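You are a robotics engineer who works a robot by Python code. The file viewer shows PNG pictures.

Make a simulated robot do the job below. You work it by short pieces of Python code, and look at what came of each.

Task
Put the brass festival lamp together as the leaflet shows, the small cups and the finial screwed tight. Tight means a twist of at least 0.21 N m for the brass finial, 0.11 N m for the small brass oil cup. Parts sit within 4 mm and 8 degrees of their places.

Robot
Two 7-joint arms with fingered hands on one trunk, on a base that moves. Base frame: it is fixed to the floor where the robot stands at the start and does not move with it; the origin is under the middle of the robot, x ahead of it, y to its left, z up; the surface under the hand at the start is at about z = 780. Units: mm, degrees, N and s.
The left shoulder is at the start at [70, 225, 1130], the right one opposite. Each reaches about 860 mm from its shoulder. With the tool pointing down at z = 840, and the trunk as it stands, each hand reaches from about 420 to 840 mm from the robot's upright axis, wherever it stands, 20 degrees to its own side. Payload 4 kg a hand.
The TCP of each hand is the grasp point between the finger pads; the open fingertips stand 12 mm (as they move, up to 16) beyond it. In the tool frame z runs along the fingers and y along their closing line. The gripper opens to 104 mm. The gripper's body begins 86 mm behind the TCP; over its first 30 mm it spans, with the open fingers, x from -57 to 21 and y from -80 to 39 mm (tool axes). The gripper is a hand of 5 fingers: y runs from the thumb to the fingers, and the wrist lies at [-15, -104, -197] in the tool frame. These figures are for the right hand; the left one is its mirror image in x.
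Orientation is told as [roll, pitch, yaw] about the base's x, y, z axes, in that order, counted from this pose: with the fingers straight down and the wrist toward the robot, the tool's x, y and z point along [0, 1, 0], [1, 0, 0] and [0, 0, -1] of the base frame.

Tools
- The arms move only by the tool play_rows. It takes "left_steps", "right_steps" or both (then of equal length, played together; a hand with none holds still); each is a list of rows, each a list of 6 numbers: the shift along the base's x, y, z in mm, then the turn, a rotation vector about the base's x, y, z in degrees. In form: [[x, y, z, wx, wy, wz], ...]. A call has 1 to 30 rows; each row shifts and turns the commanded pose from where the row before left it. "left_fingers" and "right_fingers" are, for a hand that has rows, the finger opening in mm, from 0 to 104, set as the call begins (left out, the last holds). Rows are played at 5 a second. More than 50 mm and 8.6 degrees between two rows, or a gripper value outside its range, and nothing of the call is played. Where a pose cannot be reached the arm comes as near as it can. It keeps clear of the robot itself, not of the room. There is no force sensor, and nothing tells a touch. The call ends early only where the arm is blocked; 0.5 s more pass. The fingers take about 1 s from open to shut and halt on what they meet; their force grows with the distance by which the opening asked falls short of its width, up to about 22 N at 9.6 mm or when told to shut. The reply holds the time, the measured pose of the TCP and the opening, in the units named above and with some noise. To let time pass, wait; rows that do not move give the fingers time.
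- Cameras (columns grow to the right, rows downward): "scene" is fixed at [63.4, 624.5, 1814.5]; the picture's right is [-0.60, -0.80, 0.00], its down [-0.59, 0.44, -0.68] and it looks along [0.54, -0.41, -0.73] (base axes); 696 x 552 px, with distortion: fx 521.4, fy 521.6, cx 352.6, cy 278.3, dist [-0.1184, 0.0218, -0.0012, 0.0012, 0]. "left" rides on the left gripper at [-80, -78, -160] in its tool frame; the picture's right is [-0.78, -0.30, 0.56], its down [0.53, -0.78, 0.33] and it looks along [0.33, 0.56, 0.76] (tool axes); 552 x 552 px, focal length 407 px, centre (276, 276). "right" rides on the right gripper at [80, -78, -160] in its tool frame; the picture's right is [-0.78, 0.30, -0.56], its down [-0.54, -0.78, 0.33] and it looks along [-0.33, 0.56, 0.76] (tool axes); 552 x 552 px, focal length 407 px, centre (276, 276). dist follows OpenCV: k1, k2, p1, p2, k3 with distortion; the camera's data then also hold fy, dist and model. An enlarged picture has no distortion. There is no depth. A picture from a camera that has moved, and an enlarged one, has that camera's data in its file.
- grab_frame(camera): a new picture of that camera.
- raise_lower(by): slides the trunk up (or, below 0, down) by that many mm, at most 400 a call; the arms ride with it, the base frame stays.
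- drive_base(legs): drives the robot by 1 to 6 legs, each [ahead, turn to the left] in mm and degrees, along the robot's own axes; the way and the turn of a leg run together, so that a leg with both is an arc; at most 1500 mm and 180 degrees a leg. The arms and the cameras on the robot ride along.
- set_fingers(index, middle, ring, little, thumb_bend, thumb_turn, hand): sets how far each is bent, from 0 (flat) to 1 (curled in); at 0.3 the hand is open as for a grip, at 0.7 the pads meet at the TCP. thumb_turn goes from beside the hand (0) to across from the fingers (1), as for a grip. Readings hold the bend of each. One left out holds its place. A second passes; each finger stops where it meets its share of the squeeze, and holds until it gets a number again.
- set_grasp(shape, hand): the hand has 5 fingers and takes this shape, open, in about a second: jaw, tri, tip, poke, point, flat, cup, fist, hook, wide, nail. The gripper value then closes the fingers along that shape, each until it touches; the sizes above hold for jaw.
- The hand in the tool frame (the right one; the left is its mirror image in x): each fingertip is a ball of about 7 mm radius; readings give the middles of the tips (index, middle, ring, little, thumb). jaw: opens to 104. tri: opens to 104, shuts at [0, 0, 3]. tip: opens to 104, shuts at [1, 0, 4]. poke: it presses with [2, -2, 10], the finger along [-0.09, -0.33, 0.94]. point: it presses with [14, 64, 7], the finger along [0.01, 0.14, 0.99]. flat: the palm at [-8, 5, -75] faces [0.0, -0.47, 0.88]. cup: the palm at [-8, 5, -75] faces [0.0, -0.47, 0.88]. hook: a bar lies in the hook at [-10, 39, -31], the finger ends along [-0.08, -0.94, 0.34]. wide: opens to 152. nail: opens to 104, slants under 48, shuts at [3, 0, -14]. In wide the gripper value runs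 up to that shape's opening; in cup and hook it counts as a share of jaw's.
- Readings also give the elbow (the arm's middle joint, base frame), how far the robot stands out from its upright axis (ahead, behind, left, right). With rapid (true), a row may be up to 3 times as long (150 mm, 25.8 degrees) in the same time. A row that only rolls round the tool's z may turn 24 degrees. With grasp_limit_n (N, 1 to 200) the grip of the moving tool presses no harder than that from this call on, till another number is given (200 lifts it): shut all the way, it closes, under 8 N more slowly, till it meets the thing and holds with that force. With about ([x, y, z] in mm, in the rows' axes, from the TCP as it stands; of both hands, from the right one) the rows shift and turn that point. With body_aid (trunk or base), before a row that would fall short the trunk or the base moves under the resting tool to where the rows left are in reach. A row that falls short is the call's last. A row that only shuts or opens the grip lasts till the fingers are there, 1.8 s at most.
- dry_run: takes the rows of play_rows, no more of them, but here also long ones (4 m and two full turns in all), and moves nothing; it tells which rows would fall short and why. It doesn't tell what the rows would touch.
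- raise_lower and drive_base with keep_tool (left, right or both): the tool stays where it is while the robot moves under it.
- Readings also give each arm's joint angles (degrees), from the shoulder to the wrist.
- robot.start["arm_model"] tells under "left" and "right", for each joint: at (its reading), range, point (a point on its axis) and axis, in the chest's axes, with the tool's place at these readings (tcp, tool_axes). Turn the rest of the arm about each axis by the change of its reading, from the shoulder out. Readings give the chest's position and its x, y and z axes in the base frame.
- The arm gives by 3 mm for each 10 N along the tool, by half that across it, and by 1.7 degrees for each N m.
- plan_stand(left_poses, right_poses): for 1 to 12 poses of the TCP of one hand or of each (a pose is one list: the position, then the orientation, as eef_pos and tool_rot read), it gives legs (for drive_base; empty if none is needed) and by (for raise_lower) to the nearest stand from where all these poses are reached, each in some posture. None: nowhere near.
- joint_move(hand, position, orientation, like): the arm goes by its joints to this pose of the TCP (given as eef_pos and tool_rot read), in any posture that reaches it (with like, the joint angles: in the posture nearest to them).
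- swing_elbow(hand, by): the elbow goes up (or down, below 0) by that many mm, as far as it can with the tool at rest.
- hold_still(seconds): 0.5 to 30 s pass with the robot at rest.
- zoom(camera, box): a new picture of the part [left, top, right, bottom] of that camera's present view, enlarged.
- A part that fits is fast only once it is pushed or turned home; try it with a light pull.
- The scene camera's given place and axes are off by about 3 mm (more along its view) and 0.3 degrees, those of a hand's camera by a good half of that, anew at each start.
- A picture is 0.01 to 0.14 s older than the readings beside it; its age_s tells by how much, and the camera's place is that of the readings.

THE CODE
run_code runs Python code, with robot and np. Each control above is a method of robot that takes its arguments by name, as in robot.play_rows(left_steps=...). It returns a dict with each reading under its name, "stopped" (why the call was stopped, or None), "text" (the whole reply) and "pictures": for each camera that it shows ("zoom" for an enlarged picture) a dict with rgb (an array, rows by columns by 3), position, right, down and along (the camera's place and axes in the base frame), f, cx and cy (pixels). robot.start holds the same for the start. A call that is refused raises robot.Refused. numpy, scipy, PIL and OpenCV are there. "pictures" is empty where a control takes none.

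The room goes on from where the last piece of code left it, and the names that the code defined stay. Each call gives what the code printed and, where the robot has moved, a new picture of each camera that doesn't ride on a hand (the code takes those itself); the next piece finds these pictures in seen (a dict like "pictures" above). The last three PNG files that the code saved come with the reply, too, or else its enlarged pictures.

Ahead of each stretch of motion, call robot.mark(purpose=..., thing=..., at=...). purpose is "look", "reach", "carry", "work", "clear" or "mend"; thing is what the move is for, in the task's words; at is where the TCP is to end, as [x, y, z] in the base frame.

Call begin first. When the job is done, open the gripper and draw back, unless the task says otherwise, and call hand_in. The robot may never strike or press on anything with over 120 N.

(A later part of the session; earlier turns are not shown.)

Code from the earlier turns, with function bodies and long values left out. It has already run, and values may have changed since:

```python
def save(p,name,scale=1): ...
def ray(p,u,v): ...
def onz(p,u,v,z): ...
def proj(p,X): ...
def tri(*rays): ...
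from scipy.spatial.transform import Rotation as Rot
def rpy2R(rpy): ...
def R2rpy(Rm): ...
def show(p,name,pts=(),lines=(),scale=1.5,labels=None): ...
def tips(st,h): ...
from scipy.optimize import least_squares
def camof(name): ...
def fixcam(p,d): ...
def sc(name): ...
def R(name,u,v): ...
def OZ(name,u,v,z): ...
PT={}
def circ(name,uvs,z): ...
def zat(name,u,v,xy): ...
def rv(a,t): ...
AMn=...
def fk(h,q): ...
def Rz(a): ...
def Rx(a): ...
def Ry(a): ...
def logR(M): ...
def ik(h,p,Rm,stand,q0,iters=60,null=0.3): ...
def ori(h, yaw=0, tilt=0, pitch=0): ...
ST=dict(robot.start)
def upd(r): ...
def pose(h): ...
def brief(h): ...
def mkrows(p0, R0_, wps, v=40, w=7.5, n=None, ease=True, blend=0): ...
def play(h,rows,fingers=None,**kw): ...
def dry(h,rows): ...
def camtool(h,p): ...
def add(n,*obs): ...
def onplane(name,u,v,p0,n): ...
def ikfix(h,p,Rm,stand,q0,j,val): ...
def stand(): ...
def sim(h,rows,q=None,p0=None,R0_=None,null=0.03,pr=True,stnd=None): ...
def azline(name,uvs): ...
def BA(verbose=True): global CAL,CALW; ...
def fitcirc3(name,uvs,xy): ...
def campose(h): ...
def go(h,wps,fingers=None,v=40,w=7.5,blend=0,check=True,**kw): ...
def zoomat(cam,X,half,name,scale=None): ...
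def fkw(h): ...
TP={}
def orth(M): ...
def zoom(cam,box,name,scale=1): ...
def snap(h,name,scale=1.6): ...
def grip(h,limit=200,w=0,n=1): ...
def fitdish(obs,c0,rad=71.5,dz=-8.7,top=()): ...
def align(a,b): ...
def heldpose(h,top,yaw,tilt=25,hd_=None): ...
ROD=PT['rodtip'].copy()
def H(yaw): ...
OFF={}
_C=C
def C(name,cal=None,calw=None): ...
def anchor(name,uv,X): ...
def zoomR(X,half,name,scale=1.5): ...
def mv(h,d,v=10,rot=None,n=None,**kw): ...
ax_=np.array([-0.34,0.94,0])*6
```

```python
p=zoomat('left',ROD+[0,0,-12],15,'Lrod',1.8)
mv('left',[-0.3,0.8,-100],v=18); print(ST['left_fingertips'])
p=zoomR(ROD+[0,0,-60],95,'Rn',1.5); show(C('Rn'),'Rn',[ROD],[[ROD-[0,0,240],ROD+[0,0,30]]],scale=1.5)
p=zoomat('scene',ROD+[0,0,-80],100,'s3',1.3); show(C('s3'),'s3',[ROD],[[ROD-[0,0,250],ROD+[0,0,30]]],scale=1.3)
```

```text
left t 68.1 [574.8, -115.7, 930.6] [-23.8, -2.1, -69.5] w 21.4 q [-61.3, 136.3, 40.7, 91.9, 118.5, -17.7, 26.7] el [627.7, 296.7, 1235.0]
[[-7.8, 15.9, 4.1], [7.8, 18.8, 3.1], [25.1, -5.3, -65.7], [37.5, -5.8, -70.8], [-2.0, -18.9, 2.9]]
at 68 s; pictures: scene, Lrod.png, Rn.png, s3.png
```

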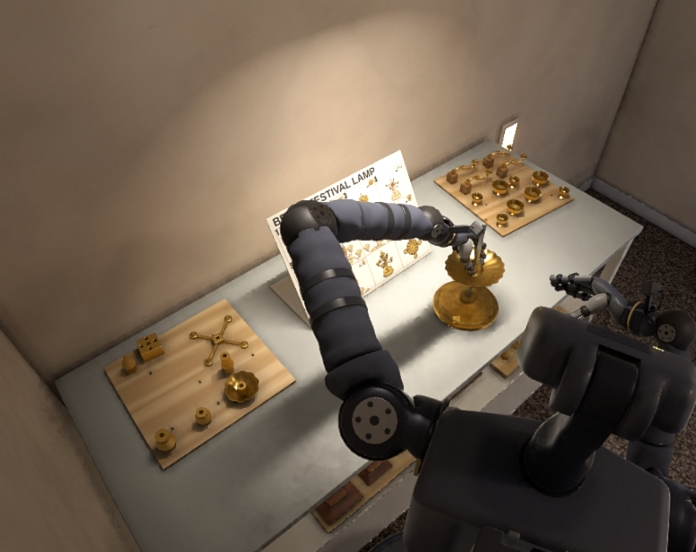

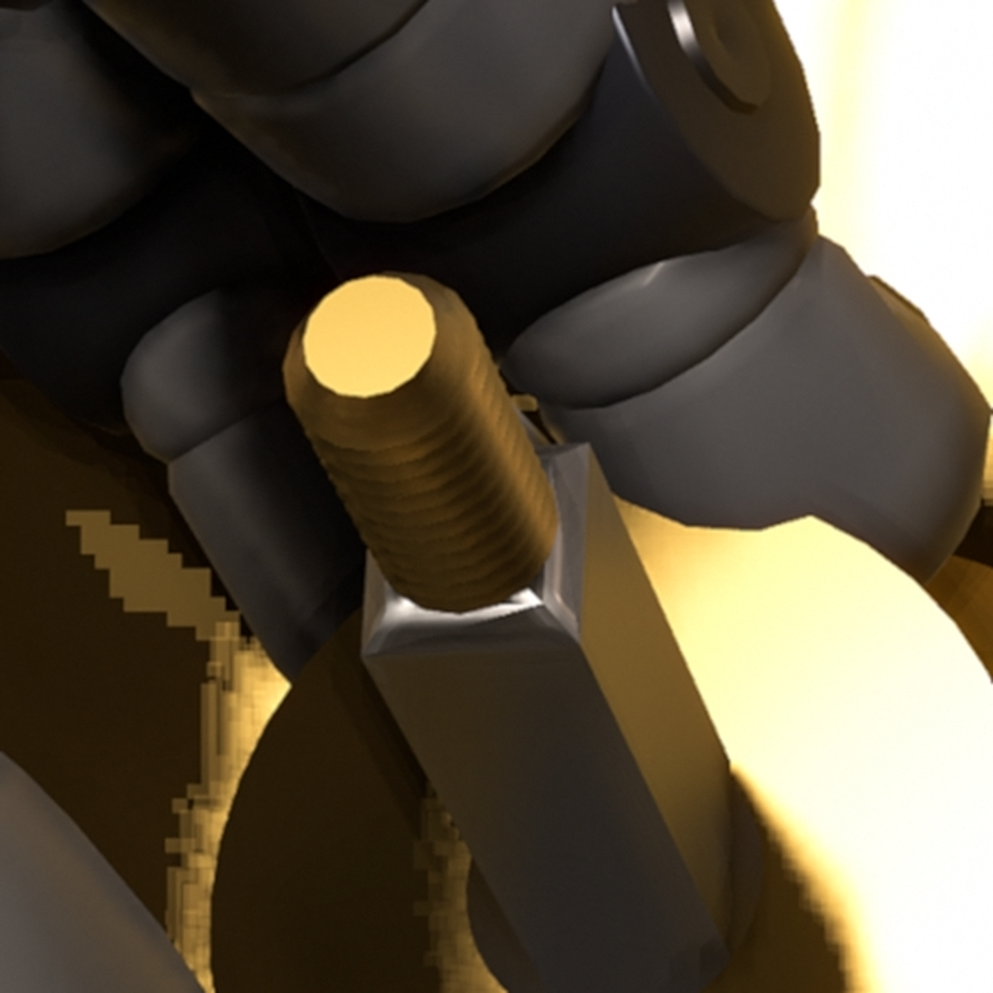

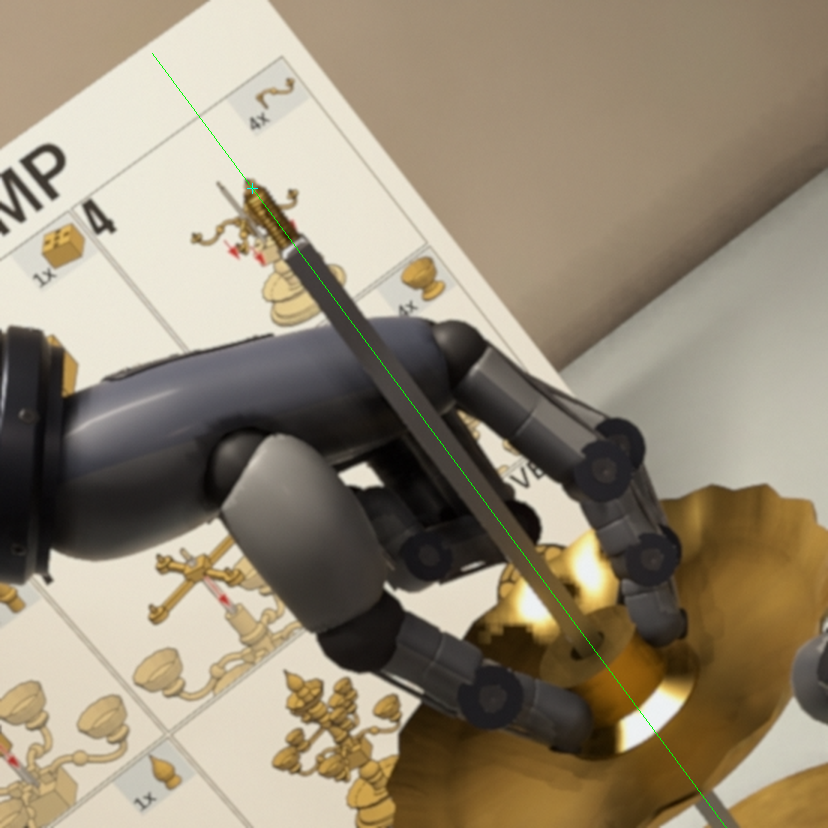

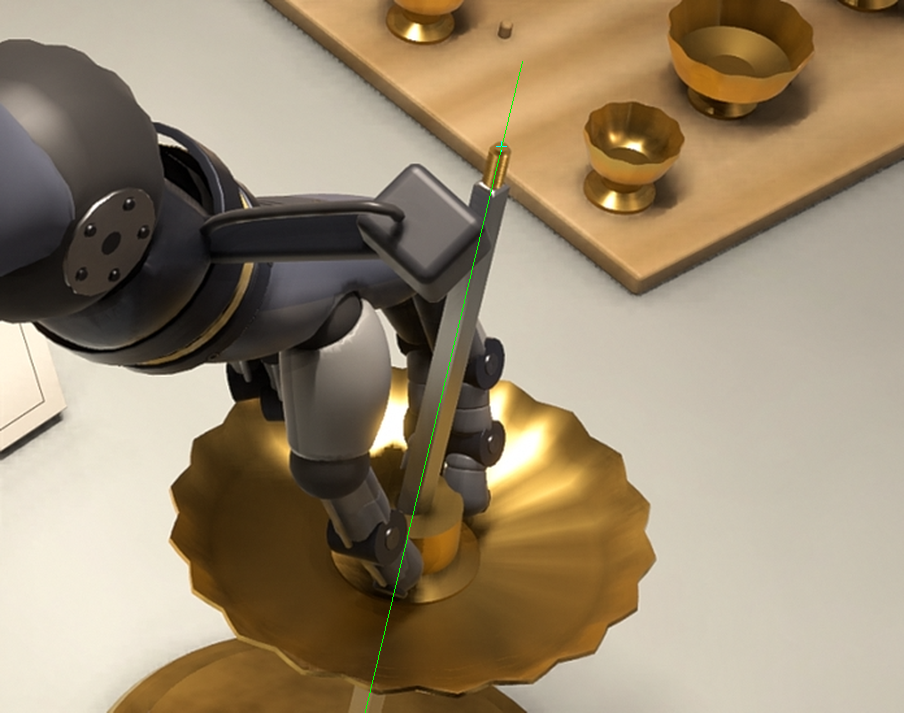

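```python
zc=ROD[2]-16.5
cs=[OZ('Lrod',*uv,zc) for uv in [(362,657),(580,640),(590,443)]]; print(cs,np.degrees(np.arctan2(*(cs[0]-cs[1])[[1,0]])),np.degrees(np.arctan2(*(cs[1]-cs[2])[[1,0]]))-90,np.linalg.norm(cs[0]-cs[1]),np.linalg.norm(cs[2]-cs[1]),(cs[0]+cs[2])/2,OZ('Lrod',370,336,ROD[2]))
mv('left',[0,-0.6,-84],v=18)
mv('left',[0,0,-10],v=4); print(ST['left_fingertips'])
p=zoomR(ROD+[0,0,-235],60,'Rn',1.5); show(C('Rn'),'Rn',[ROD*[1,1,0]+[0,0,840.3]],[[ROD-[0,0,240],ROD+[0,0,-100]]],scale=1.5)
p=zoomat('scene',ROD+[0,0,-220],100,'s3',1.3); show(C('s3'),'s3',[ROD*[1,1,0]+[0,0,840.3]],[[ROD-[0,0,250],ROD+[0,0,30]]],scale=1.3)
```

```text
[array([ 580.46, -113.71, 1057.72]), array([ 573.6 , -113.99, 1057.72]), array([ 573.65, -120.73, 1057.72])] 2.3645607986056785 0.4451534947259148 6.866113379343944 6.733958292150089 [ 577.05 -117.22 1057.72] [ 576.32 -115.84 1074.22]
NOT MOVED: left hand would fall short: row 6 (row 6: joint 1, 5 at its end (1 is at the shoulder); short by 6.0 mm and 0.0 degrees; another posture of the arm reaches the last pose; with body_aid the robot looks for a place from which the rows are in reach)
left t 69.3 [575.2, -115.7, 921.5] [-23.9, -2.2, -69.4] w 21.9 q [-62.1, 136.6, 40.1, 91.9, 117.9, -16.3, 27.2] el [626.4, 299.4, 1233.8]
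[[-7.8, 15.9, 4.1], [9.3, 19.5, 3.4], [25.1, -5.3, -65.7], [37.5, -5.8, -70.8], [-2.0, -18.9, 2.9]]
at 69 s; pictures: scene, Rn.png, s3.png
```

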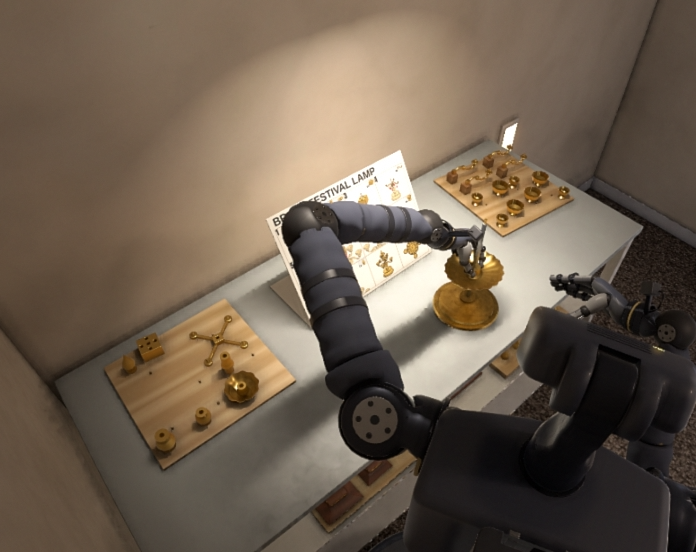

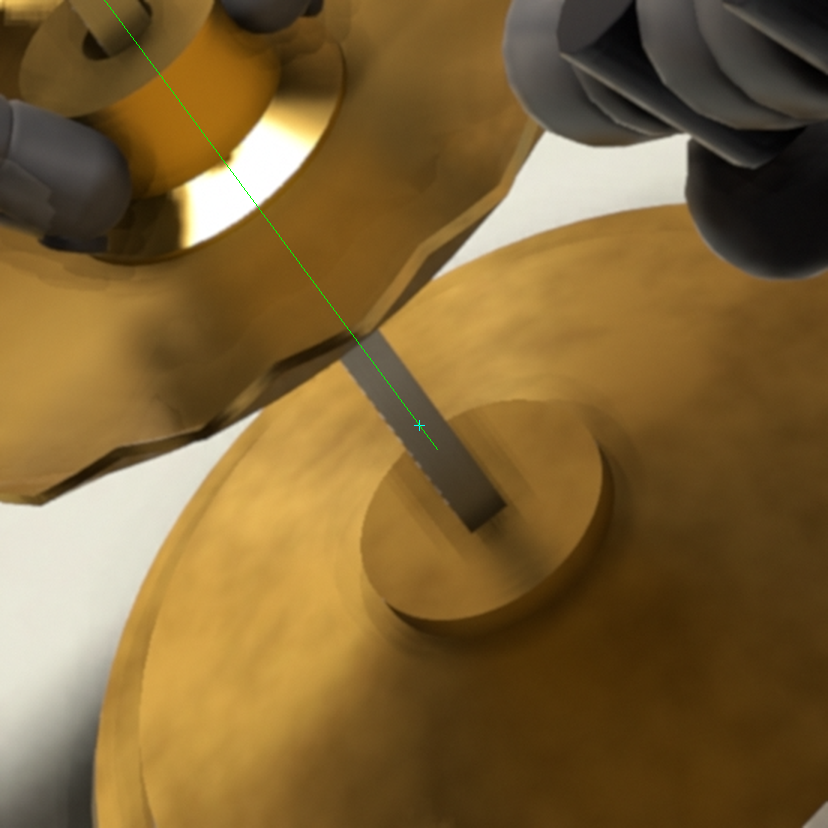

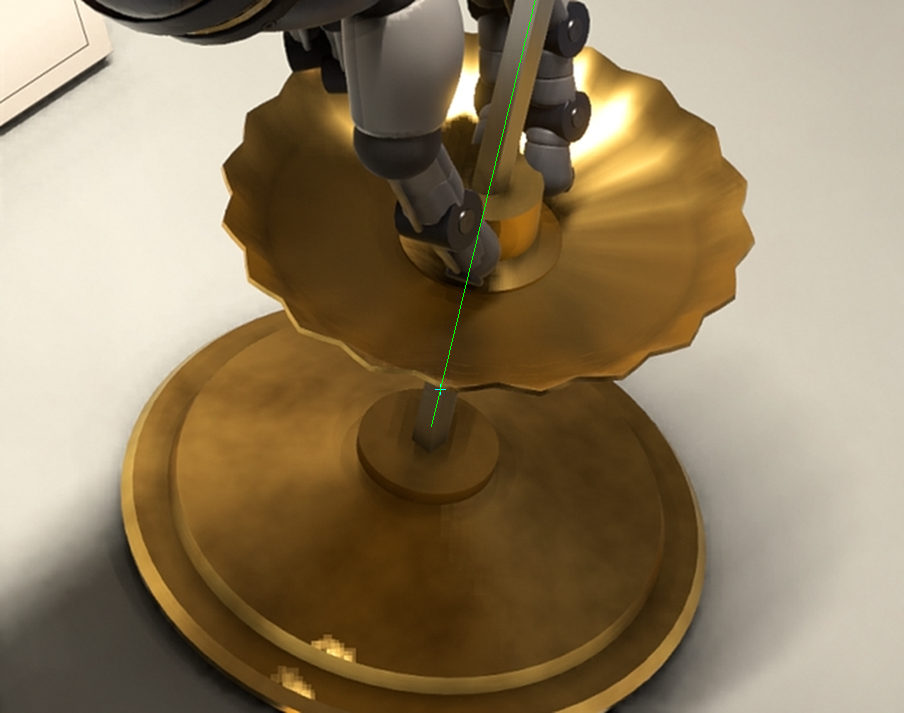

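```python
P,Rm=pose('left'); ab=list(ROD*[1,1,0]+[1.4,-2.1,0]-P*[1,1,0]); print(ab)
for yw in (0,8,15,25,-10):
    rows=mkrows(np.zeros(3),np.eye(3),[([0,-0.6,-86],Rz(yw))],v=15)
    print(yw,robot.dry_run(left_steps=rows)['text'].split('\n')[0])
```

```text
[np.float64(1.5910465499671318), np.float64(-1.004940789927403), np.float64(0.0)]
0 left hand would fall short: row 6, 7 (row 6: joint 1, 5 at its end (1 is at the shoulder); short by 11.0 mm and 0.0 degrees; another posture of the arm reaches the last pose; with body_aid the robot looks for a place from which the rows are in reach)
8 every row is in reach
15 every row is in reach
25 every row is in reach
-10 left hand would fall short: row 5, 6, 7 (row 5: joint 1, 5 at its end (1 is at the shoulder); short by 14.0 mm and 2.0 degrees; another posture of the arm reaches the last pose; with body_aid the robot looks for a place from which the rows are in reach)
at 69 s; pictures: scene
```

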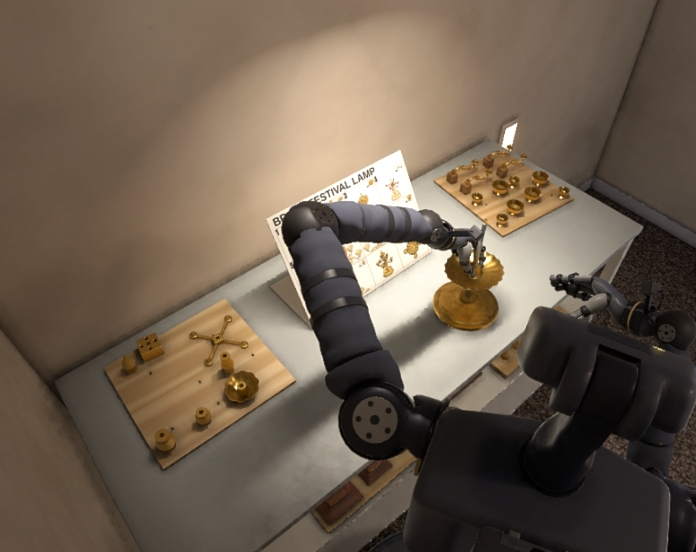

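```python
if mv('left',[0,-0.6,-76],v=12,rot=[0,0,20],about=[1.6,-1,0]) is not None:
    P,_=pose('left'); mv('left',[0,0,837-P[2]],v=4); print(ST['left_fingertips'])
p=zoomR(ROD+[0,0,-235],60,'Rn',1.5); show(C('Rn'),'Rn',[ROD*[1,1,0]+[0,0,840.3]],[[ROD-[0,0,240],ROD+[0,0,-100]]],scale=1.5)
p=zoomat('scene',ROD+[0,0,-130],150,'s3',1.3); show(C('s3'),'s3',[ROD*[1,1,0]+[0,0,840.3],ROD],[[ROD-[0,0,250],ROD+[0,0,30]]],scale=1.3)
```

```text
left t 71.4 [574.0, -117.5, 844.1] [-24.1, -2.1, -49.8] w 21.9 q [-66.0, 144.4, 31.6, 97.6, 32.6, -19.1, 130.8] el [611.3, 254.1, 1224.2]
left t 72.2 [574.6, -116.9, 837.8] [-24.0, -2.0, -49.9] w 21.9 q [-66.7, 145.9, 30.0, 96.8, 27.2, -18.4, 137.3] el [608.9, 245.7, 1227.7]
[[-7.8, 15.9, 4.1], [9.2, 20.1, 2.8], [25.1, -5.3, -65.7], [37.5, -5.8, -70.8], [-0.1, -19.1, 3.1]]
at 72 s; pictures: scene, Rn.png, s3.png
```

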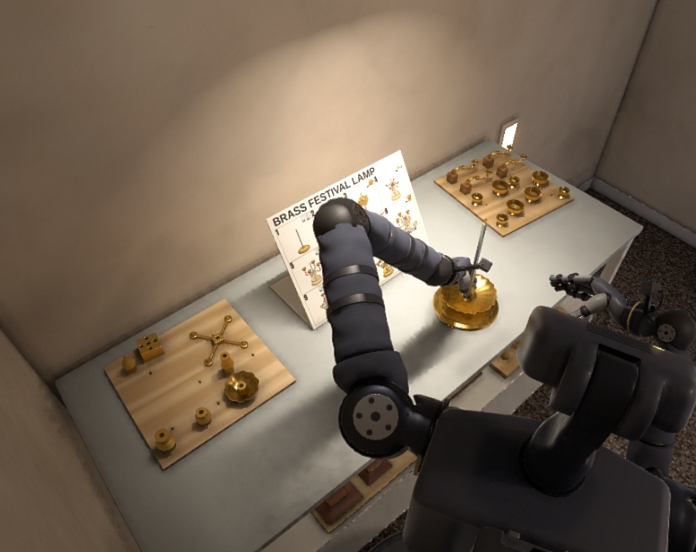

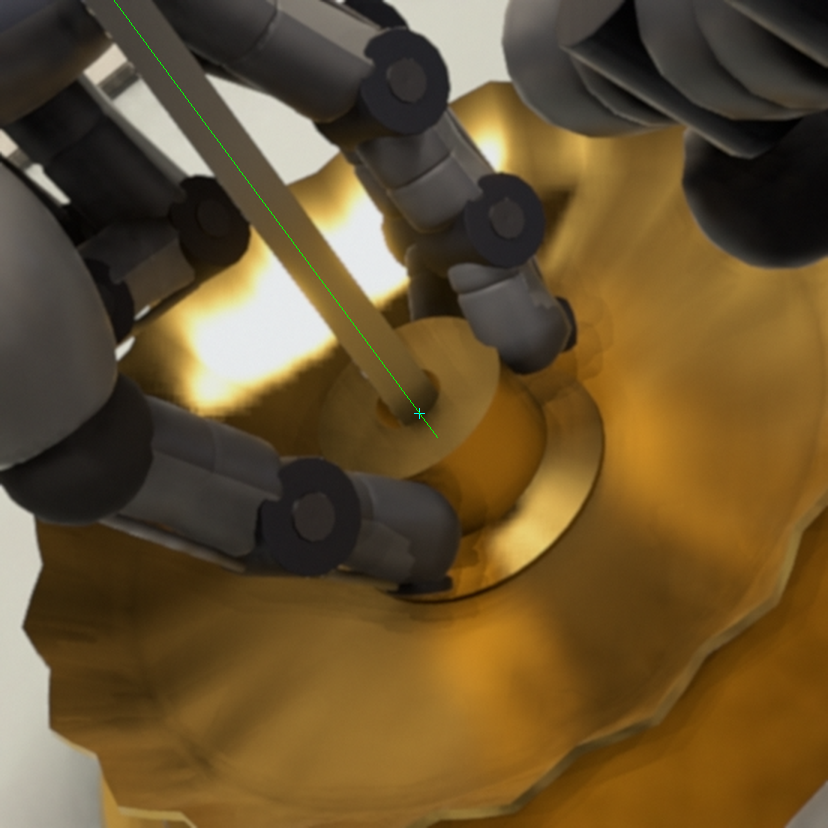

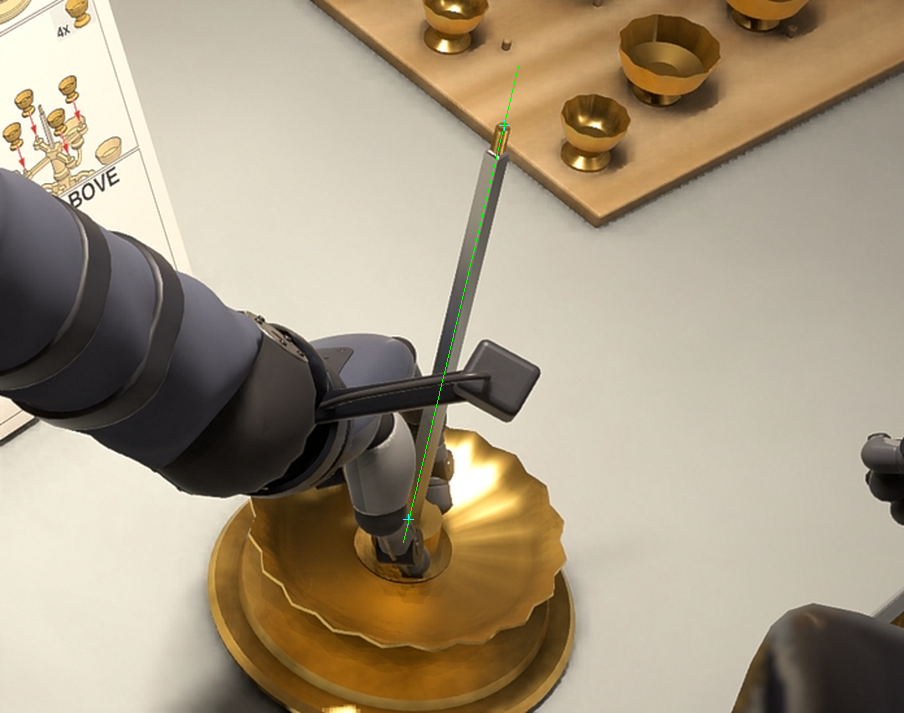

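```python
robot.mark(purpose='clear',thing='large brass dish',at=[650,-50,960])
play('left',[[0]*6]*3,fingers=50)
P,Rm=pose('left')
go('left',[(P+[6,5,22],None),(P+[45,45,60],None),(P+[60,130,150],None)],v=30,blend=1)
p=zoomR(ROD+[0,0,-235],75,'Rn',1.5); show(C('Rn'),'Rn',[ROD*[1,1,0]+[0,0,840.3]],[[ROD-[0,0,240],ROD+[0,0,-100]]],scale=1.5)
p=zoomat('scene',ROD+[0,0,-235],90,'s3',1.3); show(C('s3'),'s3',[ROD*[1,1,0]+[0,0,840.3],ROD],[[ROD-[0,0,250],ROD+[0,0,30]]],scale=1.3)
p=zoomat('scene',PT['lvase']-[0,0,22],45,'s4',1.5)
```

```text
left t 76.4 [634.1, 14.6, 988.1] [-24.0, -2.0, -49.7] w 49.1 q [-23.6, 143.8, -5.3, 113.2, 37.5, 2.6, 130.0] el [558.0, 376.9, 1369.3]
at 76 s; pictures: scene, Rn.png, s3.png, s4.png
```

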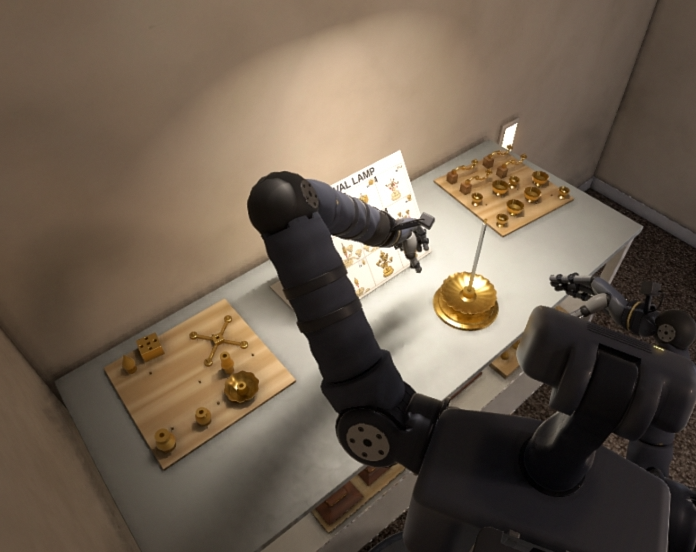

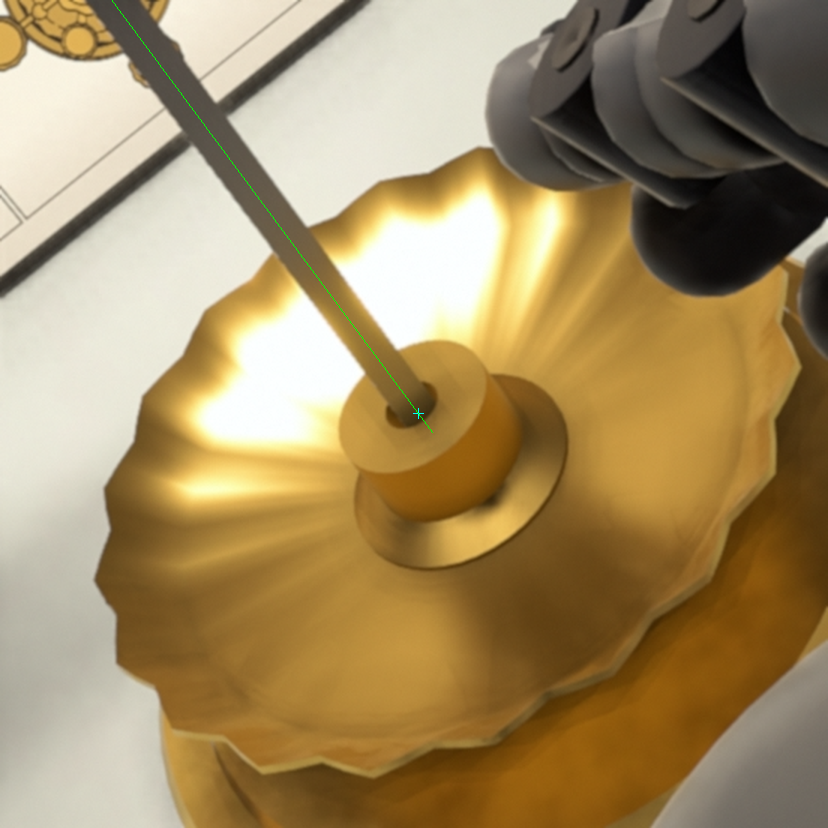

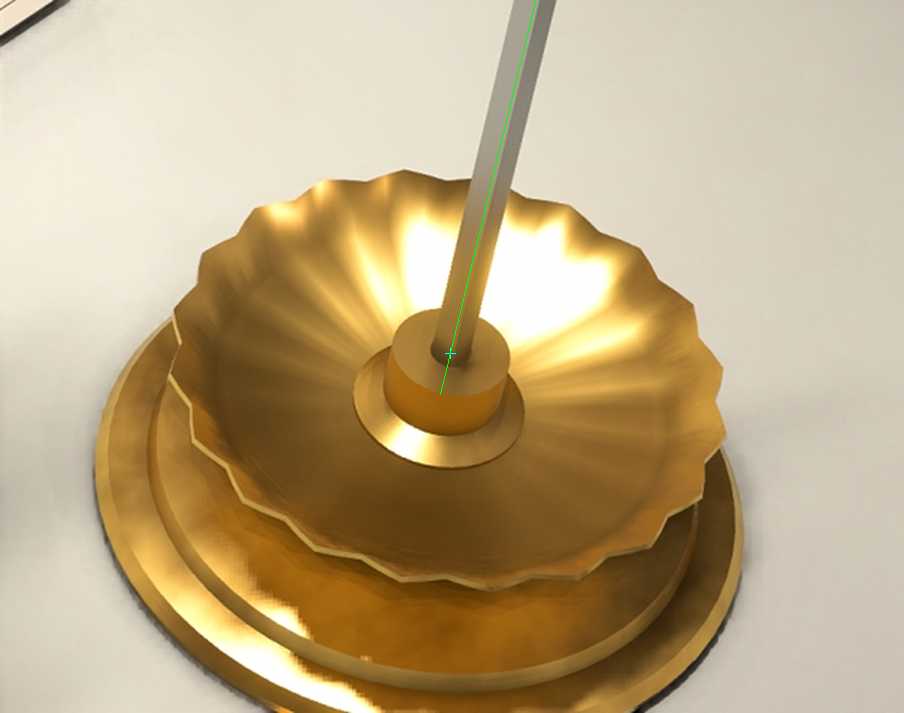

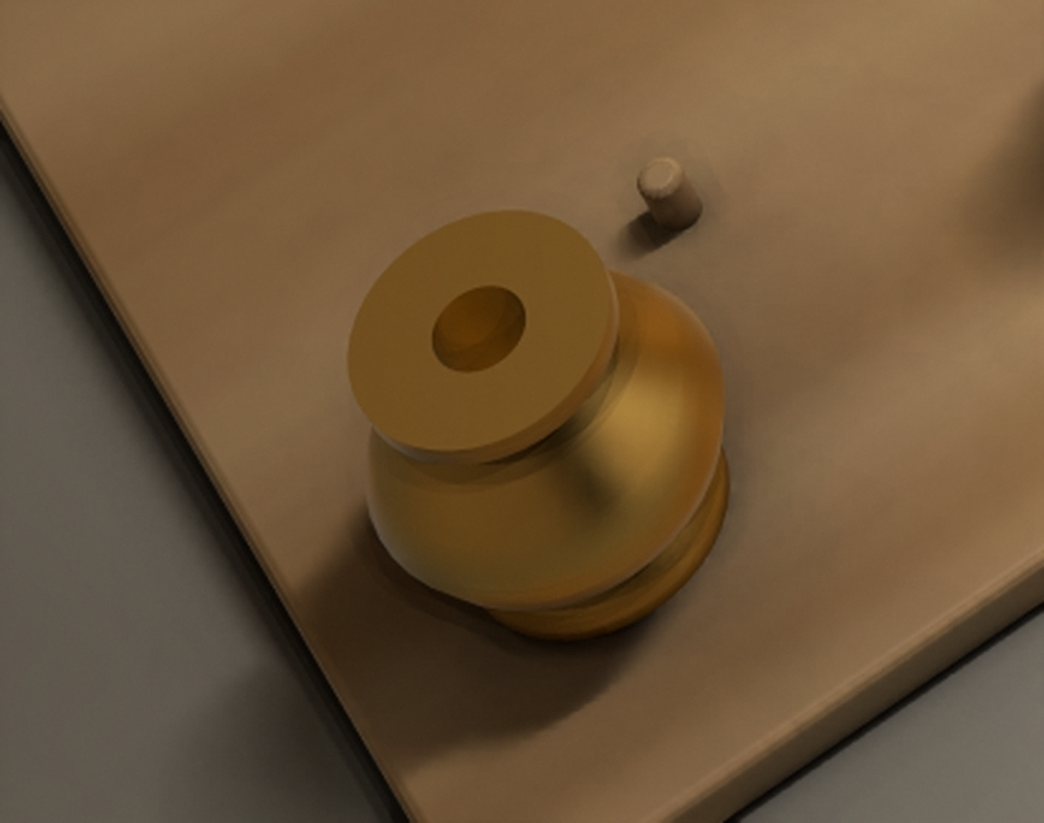

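```python
def fkrel(h,q): pp,RR,_,_=fk(h,q); return pp,RR
SEG=[('left',(38.5,69.6,-7.4,105.2,68.8,-89.9,16.8),(60.8,70.9,-10.2,108.2,59.5,-104.2,50.4)),
('left',(60.3,72.5,-11.1,108.5,60.7,-102.5,51.1),(57.6,124.3,-76.4,107.6,85.2,-30.4,63.3)),
('left',(68.7,144.9,-92.3,104.9,99.8,-28.1,43.4),(86.0,141.4,-112.7,92.1,101.3,-21.2,26.1)),
('left',(88.0,139.9,-117.2,91.1,99.7,-18.0,27.2),(78.0,143.7,-106.2,99.0,99.8,-22.2,33.7)),
('left',(-42.4,140.2,45.5,86.6,125.3,-41.6,26.8),(-46.3,139.1,41.7,91.0,120.7,-33.1,29.3)),
('left',(-51.5,135.4,44.5,90.8,123.7,-30.4,25.8),(-61.3,136.3,40.7,91.9,118.5,-17.7,26.7)),
('right',(5.5,106.0,8.8,115.9,-87.3,63.0,-149.1),(-31.8,144.6,30.6,120.6,-84.6,107.1,-30.6))]
def follow(h,q0,q1,W,n=20,k=0,rest=None):
    p0,R0_=fkrel(h,q0);p1,R1_=fkrel(h,q1); q=np.array(q0,float); rvv=logR(R1_@R0_.T); lo,hi=AMn[h]['rng'].T
    for i in range(1,n+1):
        pt=p0+(p1-p0)*i/n; Rt=Rot.from_rotvec(rvv*i/n).as_matrix()@R0_
        for _ in range(2):
            pp,RR,P,A=fk(h,q); e=np.r_[(pt-pp)/300,logR(Rt@RR.T)]; J=np.r_[np.cross(A,pp-P).T/300,A.T]
            Ji=(J/W).T@np.linalg.inv((J/W)@J.T+1e-6*np.eye(6)); q=np.clip(q+np.degrees(Ji@e),lo,hi)
    return q
for s in SEG: print((follow(*s,np.ones(7))-s[2]).round())
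f=lambda x: np.r_[np.concatenate([follow(*s,np.exp(x),n=12)-s[2] for s in SEG]),x*1.0]
sol=least_squares(f,np.zeros(7),max_nfev=25); print(np.exp(sol.x)); print(sol.fun[:-7].reshape(-1,7).round())
```

```text
[-1. -1.  2. -0. -1. -1. -1.]
[-61. -81. 141.  -0. -42. -68. -34.]
[ 0.  0.  0. -0. -0. -0.  0.]
[ 0.  0.  0. -0. -0. -0.  0.]
[ 0.  0. -0. -0.  0.  0. -0.]
[ 0.  0. -0. -0.  1.  0. -0.]
[ 3.  2. -5.  0.  3. -5. -1.]
[0.64 1.8  0.41 1.01 1.38 1.41 1.08]
[[  1.   1.  -1.   0.   1.   1.   0.]
 [-72. -78. 142.  -0. -35. -62. -27.]
 [  2.   1.   1.  -0.  -3.  -2.   1.]
 [ -1.  -0.  -0.   0.   1.   1.  -1.]
 [  0.   0.  -1.  -0.   1.   0.  -0.]
 [  0.   0.  -0.  -0.   1.   0.  -0.]
 [ -0.  -1.   1.   0.  -0.   1.   0.]]
at 76 s; pictures: none, as the robot has not moved
```

```python
def simq(h,q,wps,stnd=None,p0=None,R0_=None,v=25,w=5):
    stnd=stnd or stand(); x,y,hd_,zc=stnd; Rb=Rz(hd_); o=np.array([x,y,zc]); q=np.array(q,float); lo,hi=AMn[h]['rng'].T
    if p0 is None:
        pp,RR,_,_=fk(h,q); p0,R0_=Rb@pp+o,Rb@RR
    rows=mkrows(p0,R0_,wps,v=v,w=w,ease=False); p=np.array(p0,float);Rm=R0_; Q=[q];E=[];err=0
    for r_ in rows:
        p=p+r_[:3]; Rm=Rot.from_rotvec(r_[3:],degrees=True).as_matrix()@Rm; pl=Rb.T@(p-o); Rl=Rb.T@Rm
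        for _ in range(3):
            pp,RR,P,A=fk(h,q); e=np.r_[(pl-pp)/300,logR(Rl@RR.T)]; J=np.r_[np.cross(A,pp-P).T/300,A.T]
            dq=J.T@np.linalg.solve(J@J.T+1e-4*np.eye(6),e); q=q+np.degrees(dq*min(1,0.5/(np.abs(dq).max()+1e-9)))
        pp,RR,P,A=fk(h,q); err=max(err,np.linalg.norm(pl-pp)); Q.append(q); E.append(Rb@P[3]+o)
    Q=np.array(Q);E=np.array(E); mg=np.minimum(Q-lo,hi-Q).min(0)
    return dict(q=q,Q=Q,E=E,mg=mg,err=err,j6=np.abs(Q[:,5]).min())
def rep(s): return f"q {s['q'].round()} margins {s['mg'].round()} err {s['err']:.0f} minJ6 {s['j6']:.0f} el_end {s['E'][-1].round()} ymax {s['E'][:,1].max():.0f} zmin {s['E'][:,2].min():.0f}"
s=simq('left',SEG[1][1],[([795,560,960],ori('left',15,25))],stnd=(93.3,334.9,-44.3,1130)); print(s['Q'][:,5].round(),rep(s))
LV=PT['lvase']; print(LV)
for hd_ in (-60,-45):
  for yaw in (15,45):
    for j3 in (20,50,80):
        stn=(93,335,hd_,1130); q,c_,el=ikfix('left',[672,664,815],ori('left',yaw,25),stn,[-20,30,j3,110,40,-70,30],2,j3)
        if c_>1: print(hd_,yaw,j3,'no'); continue
        s=simq('left',q,[([690,620,900],None),([720,300,1020],ori('left',-25,25)),([575,-115,1130],ori('left',-60,25)),([575,-115,865],None)],stnd=stn)
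        print(hd_,yaw,j3,q.round(),el.round(),'\n     ',rep(s))
```

```text
[-102.  -96.  -97. -100. -103. -104. -105. -105. -105. -104. -103. -102. -100.  -99.] q [ -3.  43.  65. 108.  42. -99.  29.] margins [ 63.  66.  82.  29.  99.  10. 118.] err 1 minJ6 96 el_end [464. 618. 899.] ymax 644 zmin 899
[672.62 663.11 837.69]
-60 15 20 no
-60 15 50 no
-60 15 80 [-66.   9.  80. 102.  84. -50.  10.] [240. 678. 996.] 
      q [-102.  127.   91.   93.   70.  -39.   56.] margins [-36.  17.  46.  20.  74.  46. 114.] err 0 minJ6 39 el_end [ 645.  329. 1085.] ymax 710 zmin 1006
-60 45 20 no
-60 45 50 no
-60 45 80 [-59.   4.  80. 117.  45. -56.  58.] [221. 649. 956.] 
      q [-93. 128.  78.  93.  72. -34.  59.] margins [-27.  17.  56.  13.  69.  44. 103.] err 0 minJ6 34 el_end [ 647.  322. 1114.] ymax 697 zmin 962
-45 15 20 no
-45 15 50 no
-45 15 80 [-34.  18.  80. 110.  60. -75.  12.] [268. 650. 873.] 
      q [-76. 161.  47.  76. 115. -14.  39.] margins [-10. -14.  66.  19.  36.  26. 116.] err 0 minJ6 14 el_end [ 587.  291. 1195.] ymax 684 zmin 877
-45 45 20 no
-45 45 50 no
-45 45 80 [-17.   9.  80. 122.  26. -83.  34.] [288. 558. 820.] 
      q [ 49.  12. -34.  76.  45. -70.  25.] margins [ 49.  31.  67.  11. 103.   6. 128.] err 0 minJ6 70 el_end [525. 304. 931.] ymax 589 zmin 822
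at 76 s; pictures: none, as the robot has not moved
```

```python
for hd_ in (-36,-28):
  stn=(93,335,hd_,1130)
  for yaw in (15,40):
    for j3 in (30,50,65):
        q,c_,el=ikfix('left',[672,664,815],ori('left',yaw,25),stn,[-20,30,j3,110,40,-70,30],2,j3)
        if c_>1: continue
        s=simq('left',q,[([680,620,880],None),([690,300,960],ori('left',-15,25)),([600,-40,1120],ori('left',-50,25)),([575,-115,1120],None),([575,-115,865],None)],stnd=stn)
        print(hd_,yaw,j3,q.round(),el.round(),'\n     ',rep(s))
  for j3 in (-20,0,25):
        q,c_,el=ikfix('left',[925,596,808],ori('left',-6,25),stn,[20,50,j3,40,70,-60,-10],2,j3)
        if c_>1: continue
        s=simq('left',q,[([900,580,880],None),([690,300,960],ori('left',-3,25)),([600,-40,1110],ori('left',1,25)),([575,-115,1110],None),([575,-115,910],None)],stnd=stn)
        print('hub',hd_,j3,q.round(),el.round(),'\n     ',rep(s))
```

```text
-36 15 65 [-34.  27.  65. 111.  59. -69.  20.] [253. 700. 889.] 
      q [ 58.   6. -51.  70.  44. -62.  41.] margins [ 32.  25.  81.  15. 105.  22. 109.] err 0 minJ6 62 el_end [525. 324. 966.] ymax 719 zmin 892
-36 40 65 [-17.  14.  65. 122.  28. -81.  37.] [272. 607. 827.] 
      q [ 51.  -2. -35.  70.  33. -70.  31.] margins [ 49.  17.  82.  10. 121.   7. 127.] err 0 minJ6 70 el_end [484. 303. 934.] ymax 618 zmin 828
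hub -36 -20 [ 30.  68. -20.  41. 102. -51. -13.] [ 525.  673. 1026.] 
      q [-52. 227.  -6.  75. 176. -15.  95.] margins [ 14. -80. 122.  16. -12.  64.  77.] err 0 minJ6 1 el_end [ 294.  170. 1255.] ymax 731 zmin 1040
hub -36 0 [ 27.  62.   0.  41.  84. -58. -13.] [525. 658. 999.] 
      q [ 67.  -0. -66.  75.  19. -91. 106.] margins [50. 17. 81. 16. 78.  3. 66.] err 0 minJ6 55 el_end [ 518.  278. 1011.] ymax 737 zmin 1005
hub -36 25 [ 31.  52.  25.  41.  58. -68. -17.] [532. 620. 970.] 
      q [ 56.  -8. -48.  75.   1. -93.  92.] margins [ 77.   9.  99.  16. 106.  -4.  80.] err 0 minJ6 68 el_end [470. 265. 959.] ymax 643 zmin 891
-28 15 50 [-43.  43.  50. 112.  60. -54.  35.] [241. 780. 955.] 
      q [-83. 185.  55.  58. 112. -21.  45.] margins [-17. -38.  76.  18.  40.  50.  79.] err 0 minJ6 21 el_end [ 527.  307. 1160.] ymax 795 zmin 958
-28 15 65 [  4.  15.  65. 112.  35. -95.  -0.] [336. 577. 818.] 
      q [ 50. -21. -19.  58.  18. -70.  15.] margins [ 70.  -1.  82.  18. 129.   1. 146.] err 0 minJ6 70 el_end [418. 275. 947.] ymax 576 zmin 820
-28 40 50 [-15.  20.  50. 121.  25. -80.  44.] [261. 646. 833.] 
      q [ 55. -12. -38.  58.  34. -65.  26.] margins [ 51.   7.  97.  13. 121.  11. 121.] err 0 minJ6 65 el_end [463. 303. 959.] ymax 653 zmin 835
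-28 40 65 [ 12.   3.  65. 121.  10. -90.  12.] [344. 496. 810.] 
      q [ 48. -28.  -7.  58.   8. -72.   8.] margins [ 78.  -7.  82.  13. 152.  -2. 154.] err 0 minJ6 72 el_end [391. 256. 950.] ymax 493 zmin 813
hub -28 -20 [ 48.  54. -20.  34.  83. -56. -14.] [ 526.  656. 1009.] 
      q [ 68. -12. -67.  64.  18. -85. 102.] margins [81.  6. 80. 22. 81.  7. 70.] err 0 minJ6 55 el_end [ 483.  284. 1018.] ymax 745 zmin 991
hub -28 0 [ 46.  48.  -0.  34.  65. -62. -16.] [528. 637. 992.] 
      q [ 62. -15. -57.  64.   8. -87.  95.] margins [85.  2. 90. 22. 99.  3. 77.] err 0 minJ6 62 el_end [462. 278. 993.] ymax 692 zmin 931
hub -28 25 [ 48.  41.  25.  34.  41. -69. -22.] [537. 605. 982.] 
      q [ 51. -25. -37.  64. -14. -86.  80.] margins [ 93.  -8. 110.  22. 123.  -1.  92.] err 0 minJ6 69 el_end [402. 257. 958.] ymax 608 zmin 864
at 76 s; pictures: none, as the robot has not moved
```

```python
stn=stand(); qa=np.array(ST['left_joint angles']); o=np.array([stn[0],stn[1],stn[3]])
for tg,yw in [([720,230,1000],-20),([700,180,1000],-25)]:
  for j2 in (35,55):
    qb,c_,el=ikfix('left',tg,ori('left',yw,25),stn,[30,j2,0,100,50,-70,60],1,j2); print(tg,qb.round(),round(c_,1),el.round())
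    for f_ in (0.2,0.4,0.6,0.8):
        pp,RR,P,A=fk('left',qa+(qb-qa)*f_); print('    ',(Rz(stn[2])@pp+o).round(),(Rz(stn[2])@P[3]+o).round(),(Rz(stn[2])@P[5]+o).round())
```

```text
[720, 230, 1000] [  14.   37.   48.  124.   45. -115.   33.] 3.4 [545. 426. 889.]
     [ 690.    1. 1056.] [ 599.  464. 1297.] [ 634.  179. 1180.]
     [ 746.   40. 1114.] [ 619.  521. 1197.] [ 636.  211. 1208.]
     [ 782.  115. 1125.] [ 616.  533. 1082.] [ 643.  259. 1224.]
     [ 778.  188. 1078.] [591. 499. 973.] [ 651.  313. 1214.]
[720, 230, 1000] [-15.  55.  53. 124.  63. -92.  50.] 0.0 [549. 555. 958.]
     [ 660.   -7. 1020.] [ 600.  438. 1305.] [ 628.  165. 1160.]
     [ 695.   11. 1052.] [ 622.  492. 1227.] [ 628.  186. 1175.]
     [ 727.   66. 1064.] [ 621.  532. 1138.] [ 637.  226. 1191.]
     [ 740.  144. 1045.] [ 596.  554. 1045.] [ 649.  286. 1193.]
[700, 180, 1000] [  19.   35.   38.  125.   43. -115.   35.] 0.1 [550. 397. 890.]
     [ 697.    8. 1052.] [ 598.  468. 1296.] [ 638.  184. 1177.]
     [ 751.   46. 1099.] [ 618.  524. 1192.] [ 640.  214. 1197.]
     [ 778.  107. 1103.] [ 617.  529. 1075.] [ 643.  250. 1208.]
     [ 764.  159. 1061.] [594. 483. 966.] [ 646.  287. 1201.]
[700, 180, 1000] [ -2.  55.  39. 125.  60. -95.  51.] 0.0 [569. 516. 952.]
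     [ 673.    3. 1024.] [ 597.  446. 1308.] [ 633.  174. 1163.]
     [ 709.   24. 1053.] [ 618.  500. 1230.] [ 633.  195. 1175.]
     [ 732.   70. 1059.] [ 620.  532. 1138.] [ 636.  226. 1187.]
     [ 730.  126. 1039.] [ 604.  538. 1041.] [ 642.  267. 1189.]
at 76 s; pictures: none, as the robot has not moved
```

```python
tg=[715,220,950]; Rt=ori('left',-18,25)
qb,c_,el=ikfix('left',tg,Rt,stn,[30,45,0,100,50,-70,60],1,45); print(qb.round(),c_,el)
robot.mark(purpose='reach',thing='large brass vase',at=[672,664,815])
r=upd(robot.joint_move(hand='left',position=tg,orientation=list(R2rpy(Rt)),like=list(qb))); brief('left')
if ST['left_joint angles'][1]<88:
    r=upd(robot.drive_base(legs=[[0,21]],keep_tool='right')); brief('left'); brief('right'); print(stand())
```

```text
[-11.  45.  46. 127.  52. -92.  47.] 8.061589798381857e-25 [520.53 533.04 909.54]
left t 79.9 [715.0, 219.4, 950.7] [-25.0, -0.2, -18.0] w 49.1 q [-27.9, 54.5, 51.0, 126.6, 58.0, -79.7, 56.0] el [526.9, 587.8, 968.7]
left t 83.7 [714.7, 447.6, 950.5] [-25.0, 0.0, 3.0] w 49.1 q [-27.4, 54.5, 50.6, 126.5, 57.8, -80.1, 56.3] el [412.2, 723.2, 965.4]
right t 83.7 [350.2, -102.0, 1018.8] [61.8, -0.4, -47.8] w 103.7 q [16.7, 17.5, 16.4, 131.6, 61.2, -89.2, 53.1] el [22.5, -32.7, 835.2]
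(np.float64(94.2), np.float64(334.6), np.float64(-39.38374138933144), np.float64(1130.4))
at 84 s; pictures: scene
```

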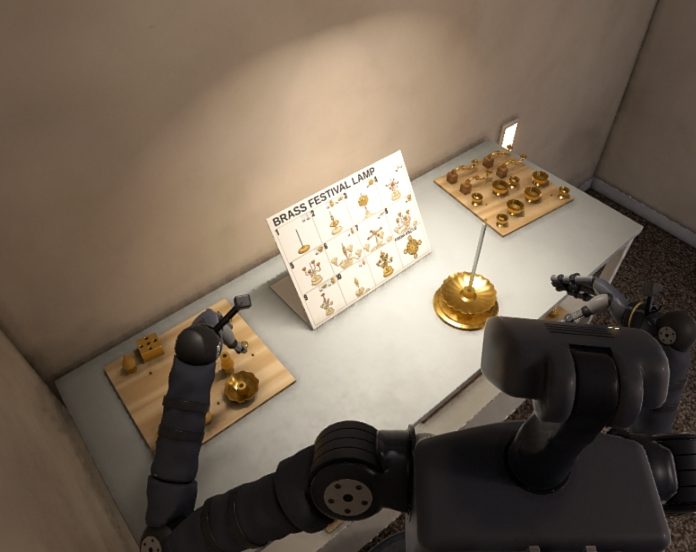

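```python
P,Rm=pose('left'); qa=ST['left_joint angles']
for j2 in (48,44,40):
    q0,c_,el=ikfix('left',P,Rm,stand(),qa,1,j2)
    for yaw in (20,35):
        s=simq('left',q0,[([675,640,870],ori('left',yaw,25)),([672,664,815],None)]); print(j2,el.round(),q0[5].round(),yaw,rep(s))
        s2=simq('left',s['q'],[([685,630,870],None),([730,330,950],ori('left',-25,25)),([640,20,1080],ori('left',-55,25)),([585,-95,1125],None),([575,-115,1110],None),([575,-115,865],None)]); print('       ',rep(s2))
```

```text
48 [419. 689. 925.] -89.0 20 q [-31.  21.  71. 114.  53. -74.  21.] margins [ 35.  44.  74.  17. 110.  26. 122.] err 0 minJ6 74 el_end [259. 663. 868.] ymax 690 zmin 868
        q [ 56.  10. -47.  72.  47. -64.  34.] margins [ 35.  29.  76.  21.  95.  23. 131.] err 0 minJ6 64 el_end [532. 320. 957.] ymax 685 zmin 871
48 [419. 689. 925.] -89.0 35 q [-31.  18.  68. 120.  39. -73.  40.] margins [ 35.  41.  78.  15. 110.  26. 122.] err 0 minJ6 73 el_end [248. 653. 862.] ymax 689 zmin 862
        q [ 56.  10. -46.  72.  47. -64.  34.] margins [ 35.  29.  79.  16.  95.  23. 124.] err 0 minJ6 64 el_end [532. 320. 957.] ymax 682 zmin 864
44 [424. 665. 904.] -94.0 20 q [-26.  19.  73. 114.  51. -78.  18.] margins [ 40.  42.  73.  17. 113.  21. 125.] err 0 minJ6 78 el_end [270. 644. 854.] ymax 667 zmin 854
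        q [ 54.   8. -42.  72.  44. -66.  32.] margins [ 40.  27.  74.  21. 100.  20. 134.] err 0 minJ6 66 el_end [522. 315. 948.] ymax 663 zmin 857
44 [424. 665. 904.] -94.0 35 q [-26.  16.  69. 120.  37. -76.  35.] margins [ 40.  39.  77.  15. 113.  21. 125.] err 0 minJ6 76 el_end [258. 632. 848.] ymax 666 zmin 848
        q [ 54.   8. -42.  72.  44. -66.  32.] margins [ 40.  27.  78.  16. 100.  20. 129.] err 0 minJ6 66 el_end [522. 315. 948.] ymax 658 zmin 849
40 [430. 639. 887.] -98.0 20 q [-22.  18.  75. 114.  49. -81.  14.] margins [ 44.  41.  72.  17. 115.  17. 129.] err 0 minJ6 81 el_end [283. 626. 842.] ymax 643 zmin 842
        q [ 52.   6. -38.  72.  41. -68.  29.] margins [ 44.  25.  72.  21. 104.  16. 136.] err 0 minJ6 68 el_end [512. 309. 939.] ymax 640 zmin 844
40 [430. 639. 887.] -98.0 35 q [-22.  14.  71. 120.  35. -79.  31.] margins [ 44.  37.  76.  15. 116.  17. 129.] err 0 minJ6 79 el_end [270. 611. 835.] ymax 641 zmin 835
        q [ 52.   6. -38.  72.  41. -68.  29.] margins [ 44.  24.  76.  16. 104.  16. 133.] err 0 minJ6 68 el_end [511. 309. 939.] ymax 634 zmin 837
at 84 s; pictures: none, as the robot has not moved
```

```python
print('bulb',fitcirc3('s4',[(372,510),(420,575),(530,609),(640,570),(705,480),(724,400),(368,485),(690,310)],LV))
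robot.mark(purpose='reach',thing='large brass vase',at=[672,664,815])
r=upd(robot.swing_elbow(hand='left',by=-50)); brief('left')
Rg=ori('left',20,25)
s=simq('left',ST['left_joint angles'],[([680,630,880],Rg),([672,664,858],None)]); print(rep(s))
go('left',[([680,630,880],Rg),([672,664,858],None)],fingers=58,v=35,blend=1)
p=zoomat('left',LV-[0,0,10],50,'Lh',1.6); show(C('Lh'),'Lh',list(tips(ST,'left')[[0,1,4]])+[LV],scale=1.6)
```

```text
bulb (array([806.9,  41.9]), array([ 0.2, -0.7,  0.2,  0.9, -0.5, -0.5,  0.4,  0.1]))
left t 84.6 [715.2, 446.5, 949.7] [-25.1, 0.0, 3.0] w 49.1 q [-14.0, 46.8, 46.8, 126.6, 53.2, -89.9, 49.4] el [421.0, 683.8, 919.3]
q [-30.  24.  75. 117.  55. -80.  24.] margins [ 36.  47.  72.  17. 109.  25. 123.] err 0 minJ6 80 el_end [276. 673. 875.] ymax 683 zmin 875
left t 86.6 [672.8, 667.0, 858.7] [-25.1, 0.1, 19.8] w 56.6 q [-30.1, 24.2, 75.9, 115.9, 55.3, -80.9, 23.2] el [276.2, 674.9, 877.7]
at 87 s; pictures: scene, Lh.png
```

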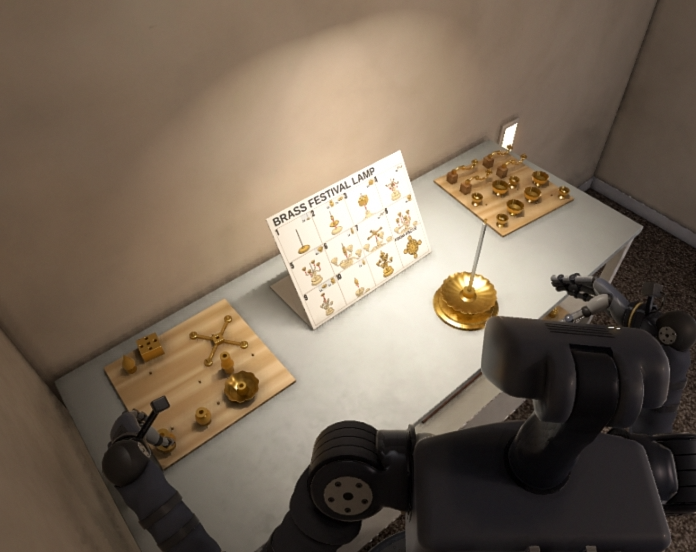

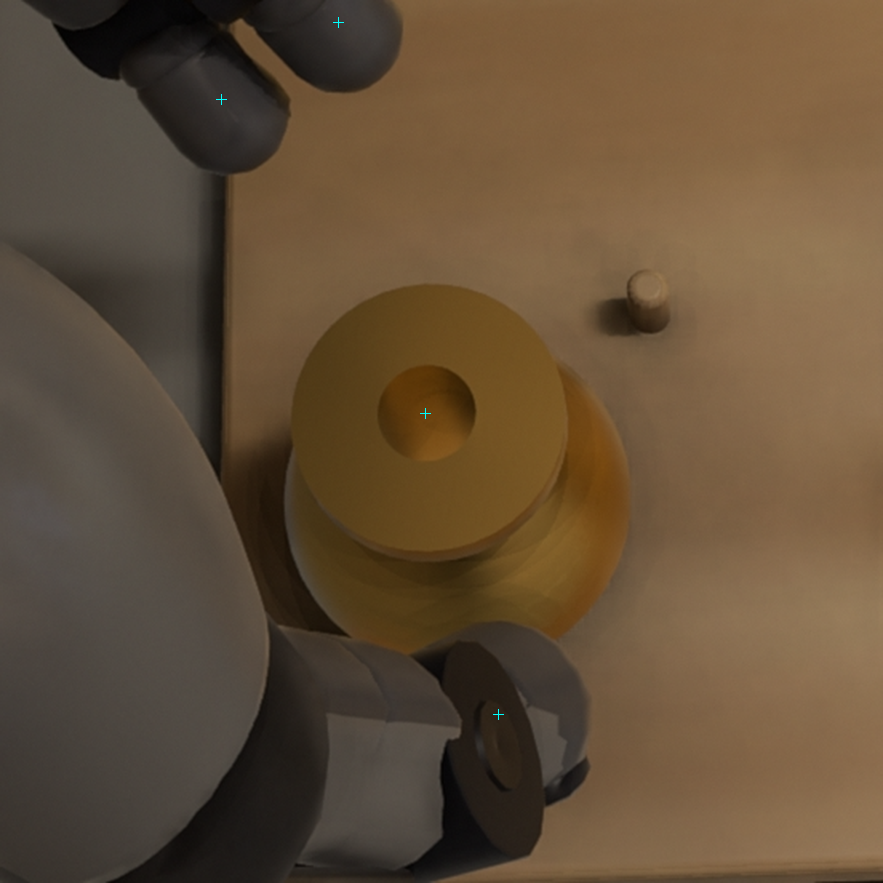

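```python
b=fitcirc3('Lh',[(285,510),(630,500),(560,635),(345,635),(600,395),(300,580),(612,575)],LV); print(b)
zb_=810.0
G=np.r_[LV[:2],zb_+2.7]-Rg@[0,0,3]*[1,1,0]; print(G)
robot.mark(purpose='reach',thing='large brass vase',at=list(G))
go('left',[(G+[0,0,22],Rg),(G,Rg)],v=14)
P,_=pose('left'); print('off',G-P)
if np.linalg.norm(G-P)<2.5:
    grip('left',14)
    robot.mark(purpose='carry',thing='large brass vase',at=[575,-115,1115])
    go('left',[(P+[0,0,20],None),(P+[8,-15,60],None)],v=18)
P,_=pose('left')
p=zoomat('left',P+[0,0,10],45,'Lh',1.5)
p=zoomat('scene',P,50,'s1',1.3)
```

```text
(array([810.8,  41.8]), array([-0.3, -0.1, -0.1,  0.2,  0.2,  0.2, -0. ]))
[672.19 664.3  812.7 ]
left t 88.0 [672.3, 662.3, 812.5] [-24.9, 0.0, 20.1] w 56.6 q [-29.0, 19.5, 71.3, 113.7, 51.7, -74.7, 19.6] el [262.0, 651.7, 861.6]
off [-0.11  2.    0.2 ]
left t 89.7 [672.6, 662.3, 812.1] [-24.9, 0.0, 20.1] w 32.7 q [-28.9, 19.4, 71.3, 113.7, 51.7, -74.6, 19.6] el [262.0, 651.7, 861.6]
[[-7.9, 23.7, 4.0], [9.3, 22.1, 4.5], [25.6, -7.3, -59.7], [35.7, -8.6, -65.7], [-0.2, -24.7, 2.8]] [0.58, 0.58, 0.98, 0.99, 0.56, 1.0]
left t 91.1 [679.3, 648.1, 874.9] [-24.9, 0.1, 20.1] w 30.8 q [-29.0, 25.8, 74.1, 119.1, 53.0, -83.0, 28.0] el [289.4, 673.3, 875.9]
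at 91 s; pictures: scene, Lh.png, s1.png
```

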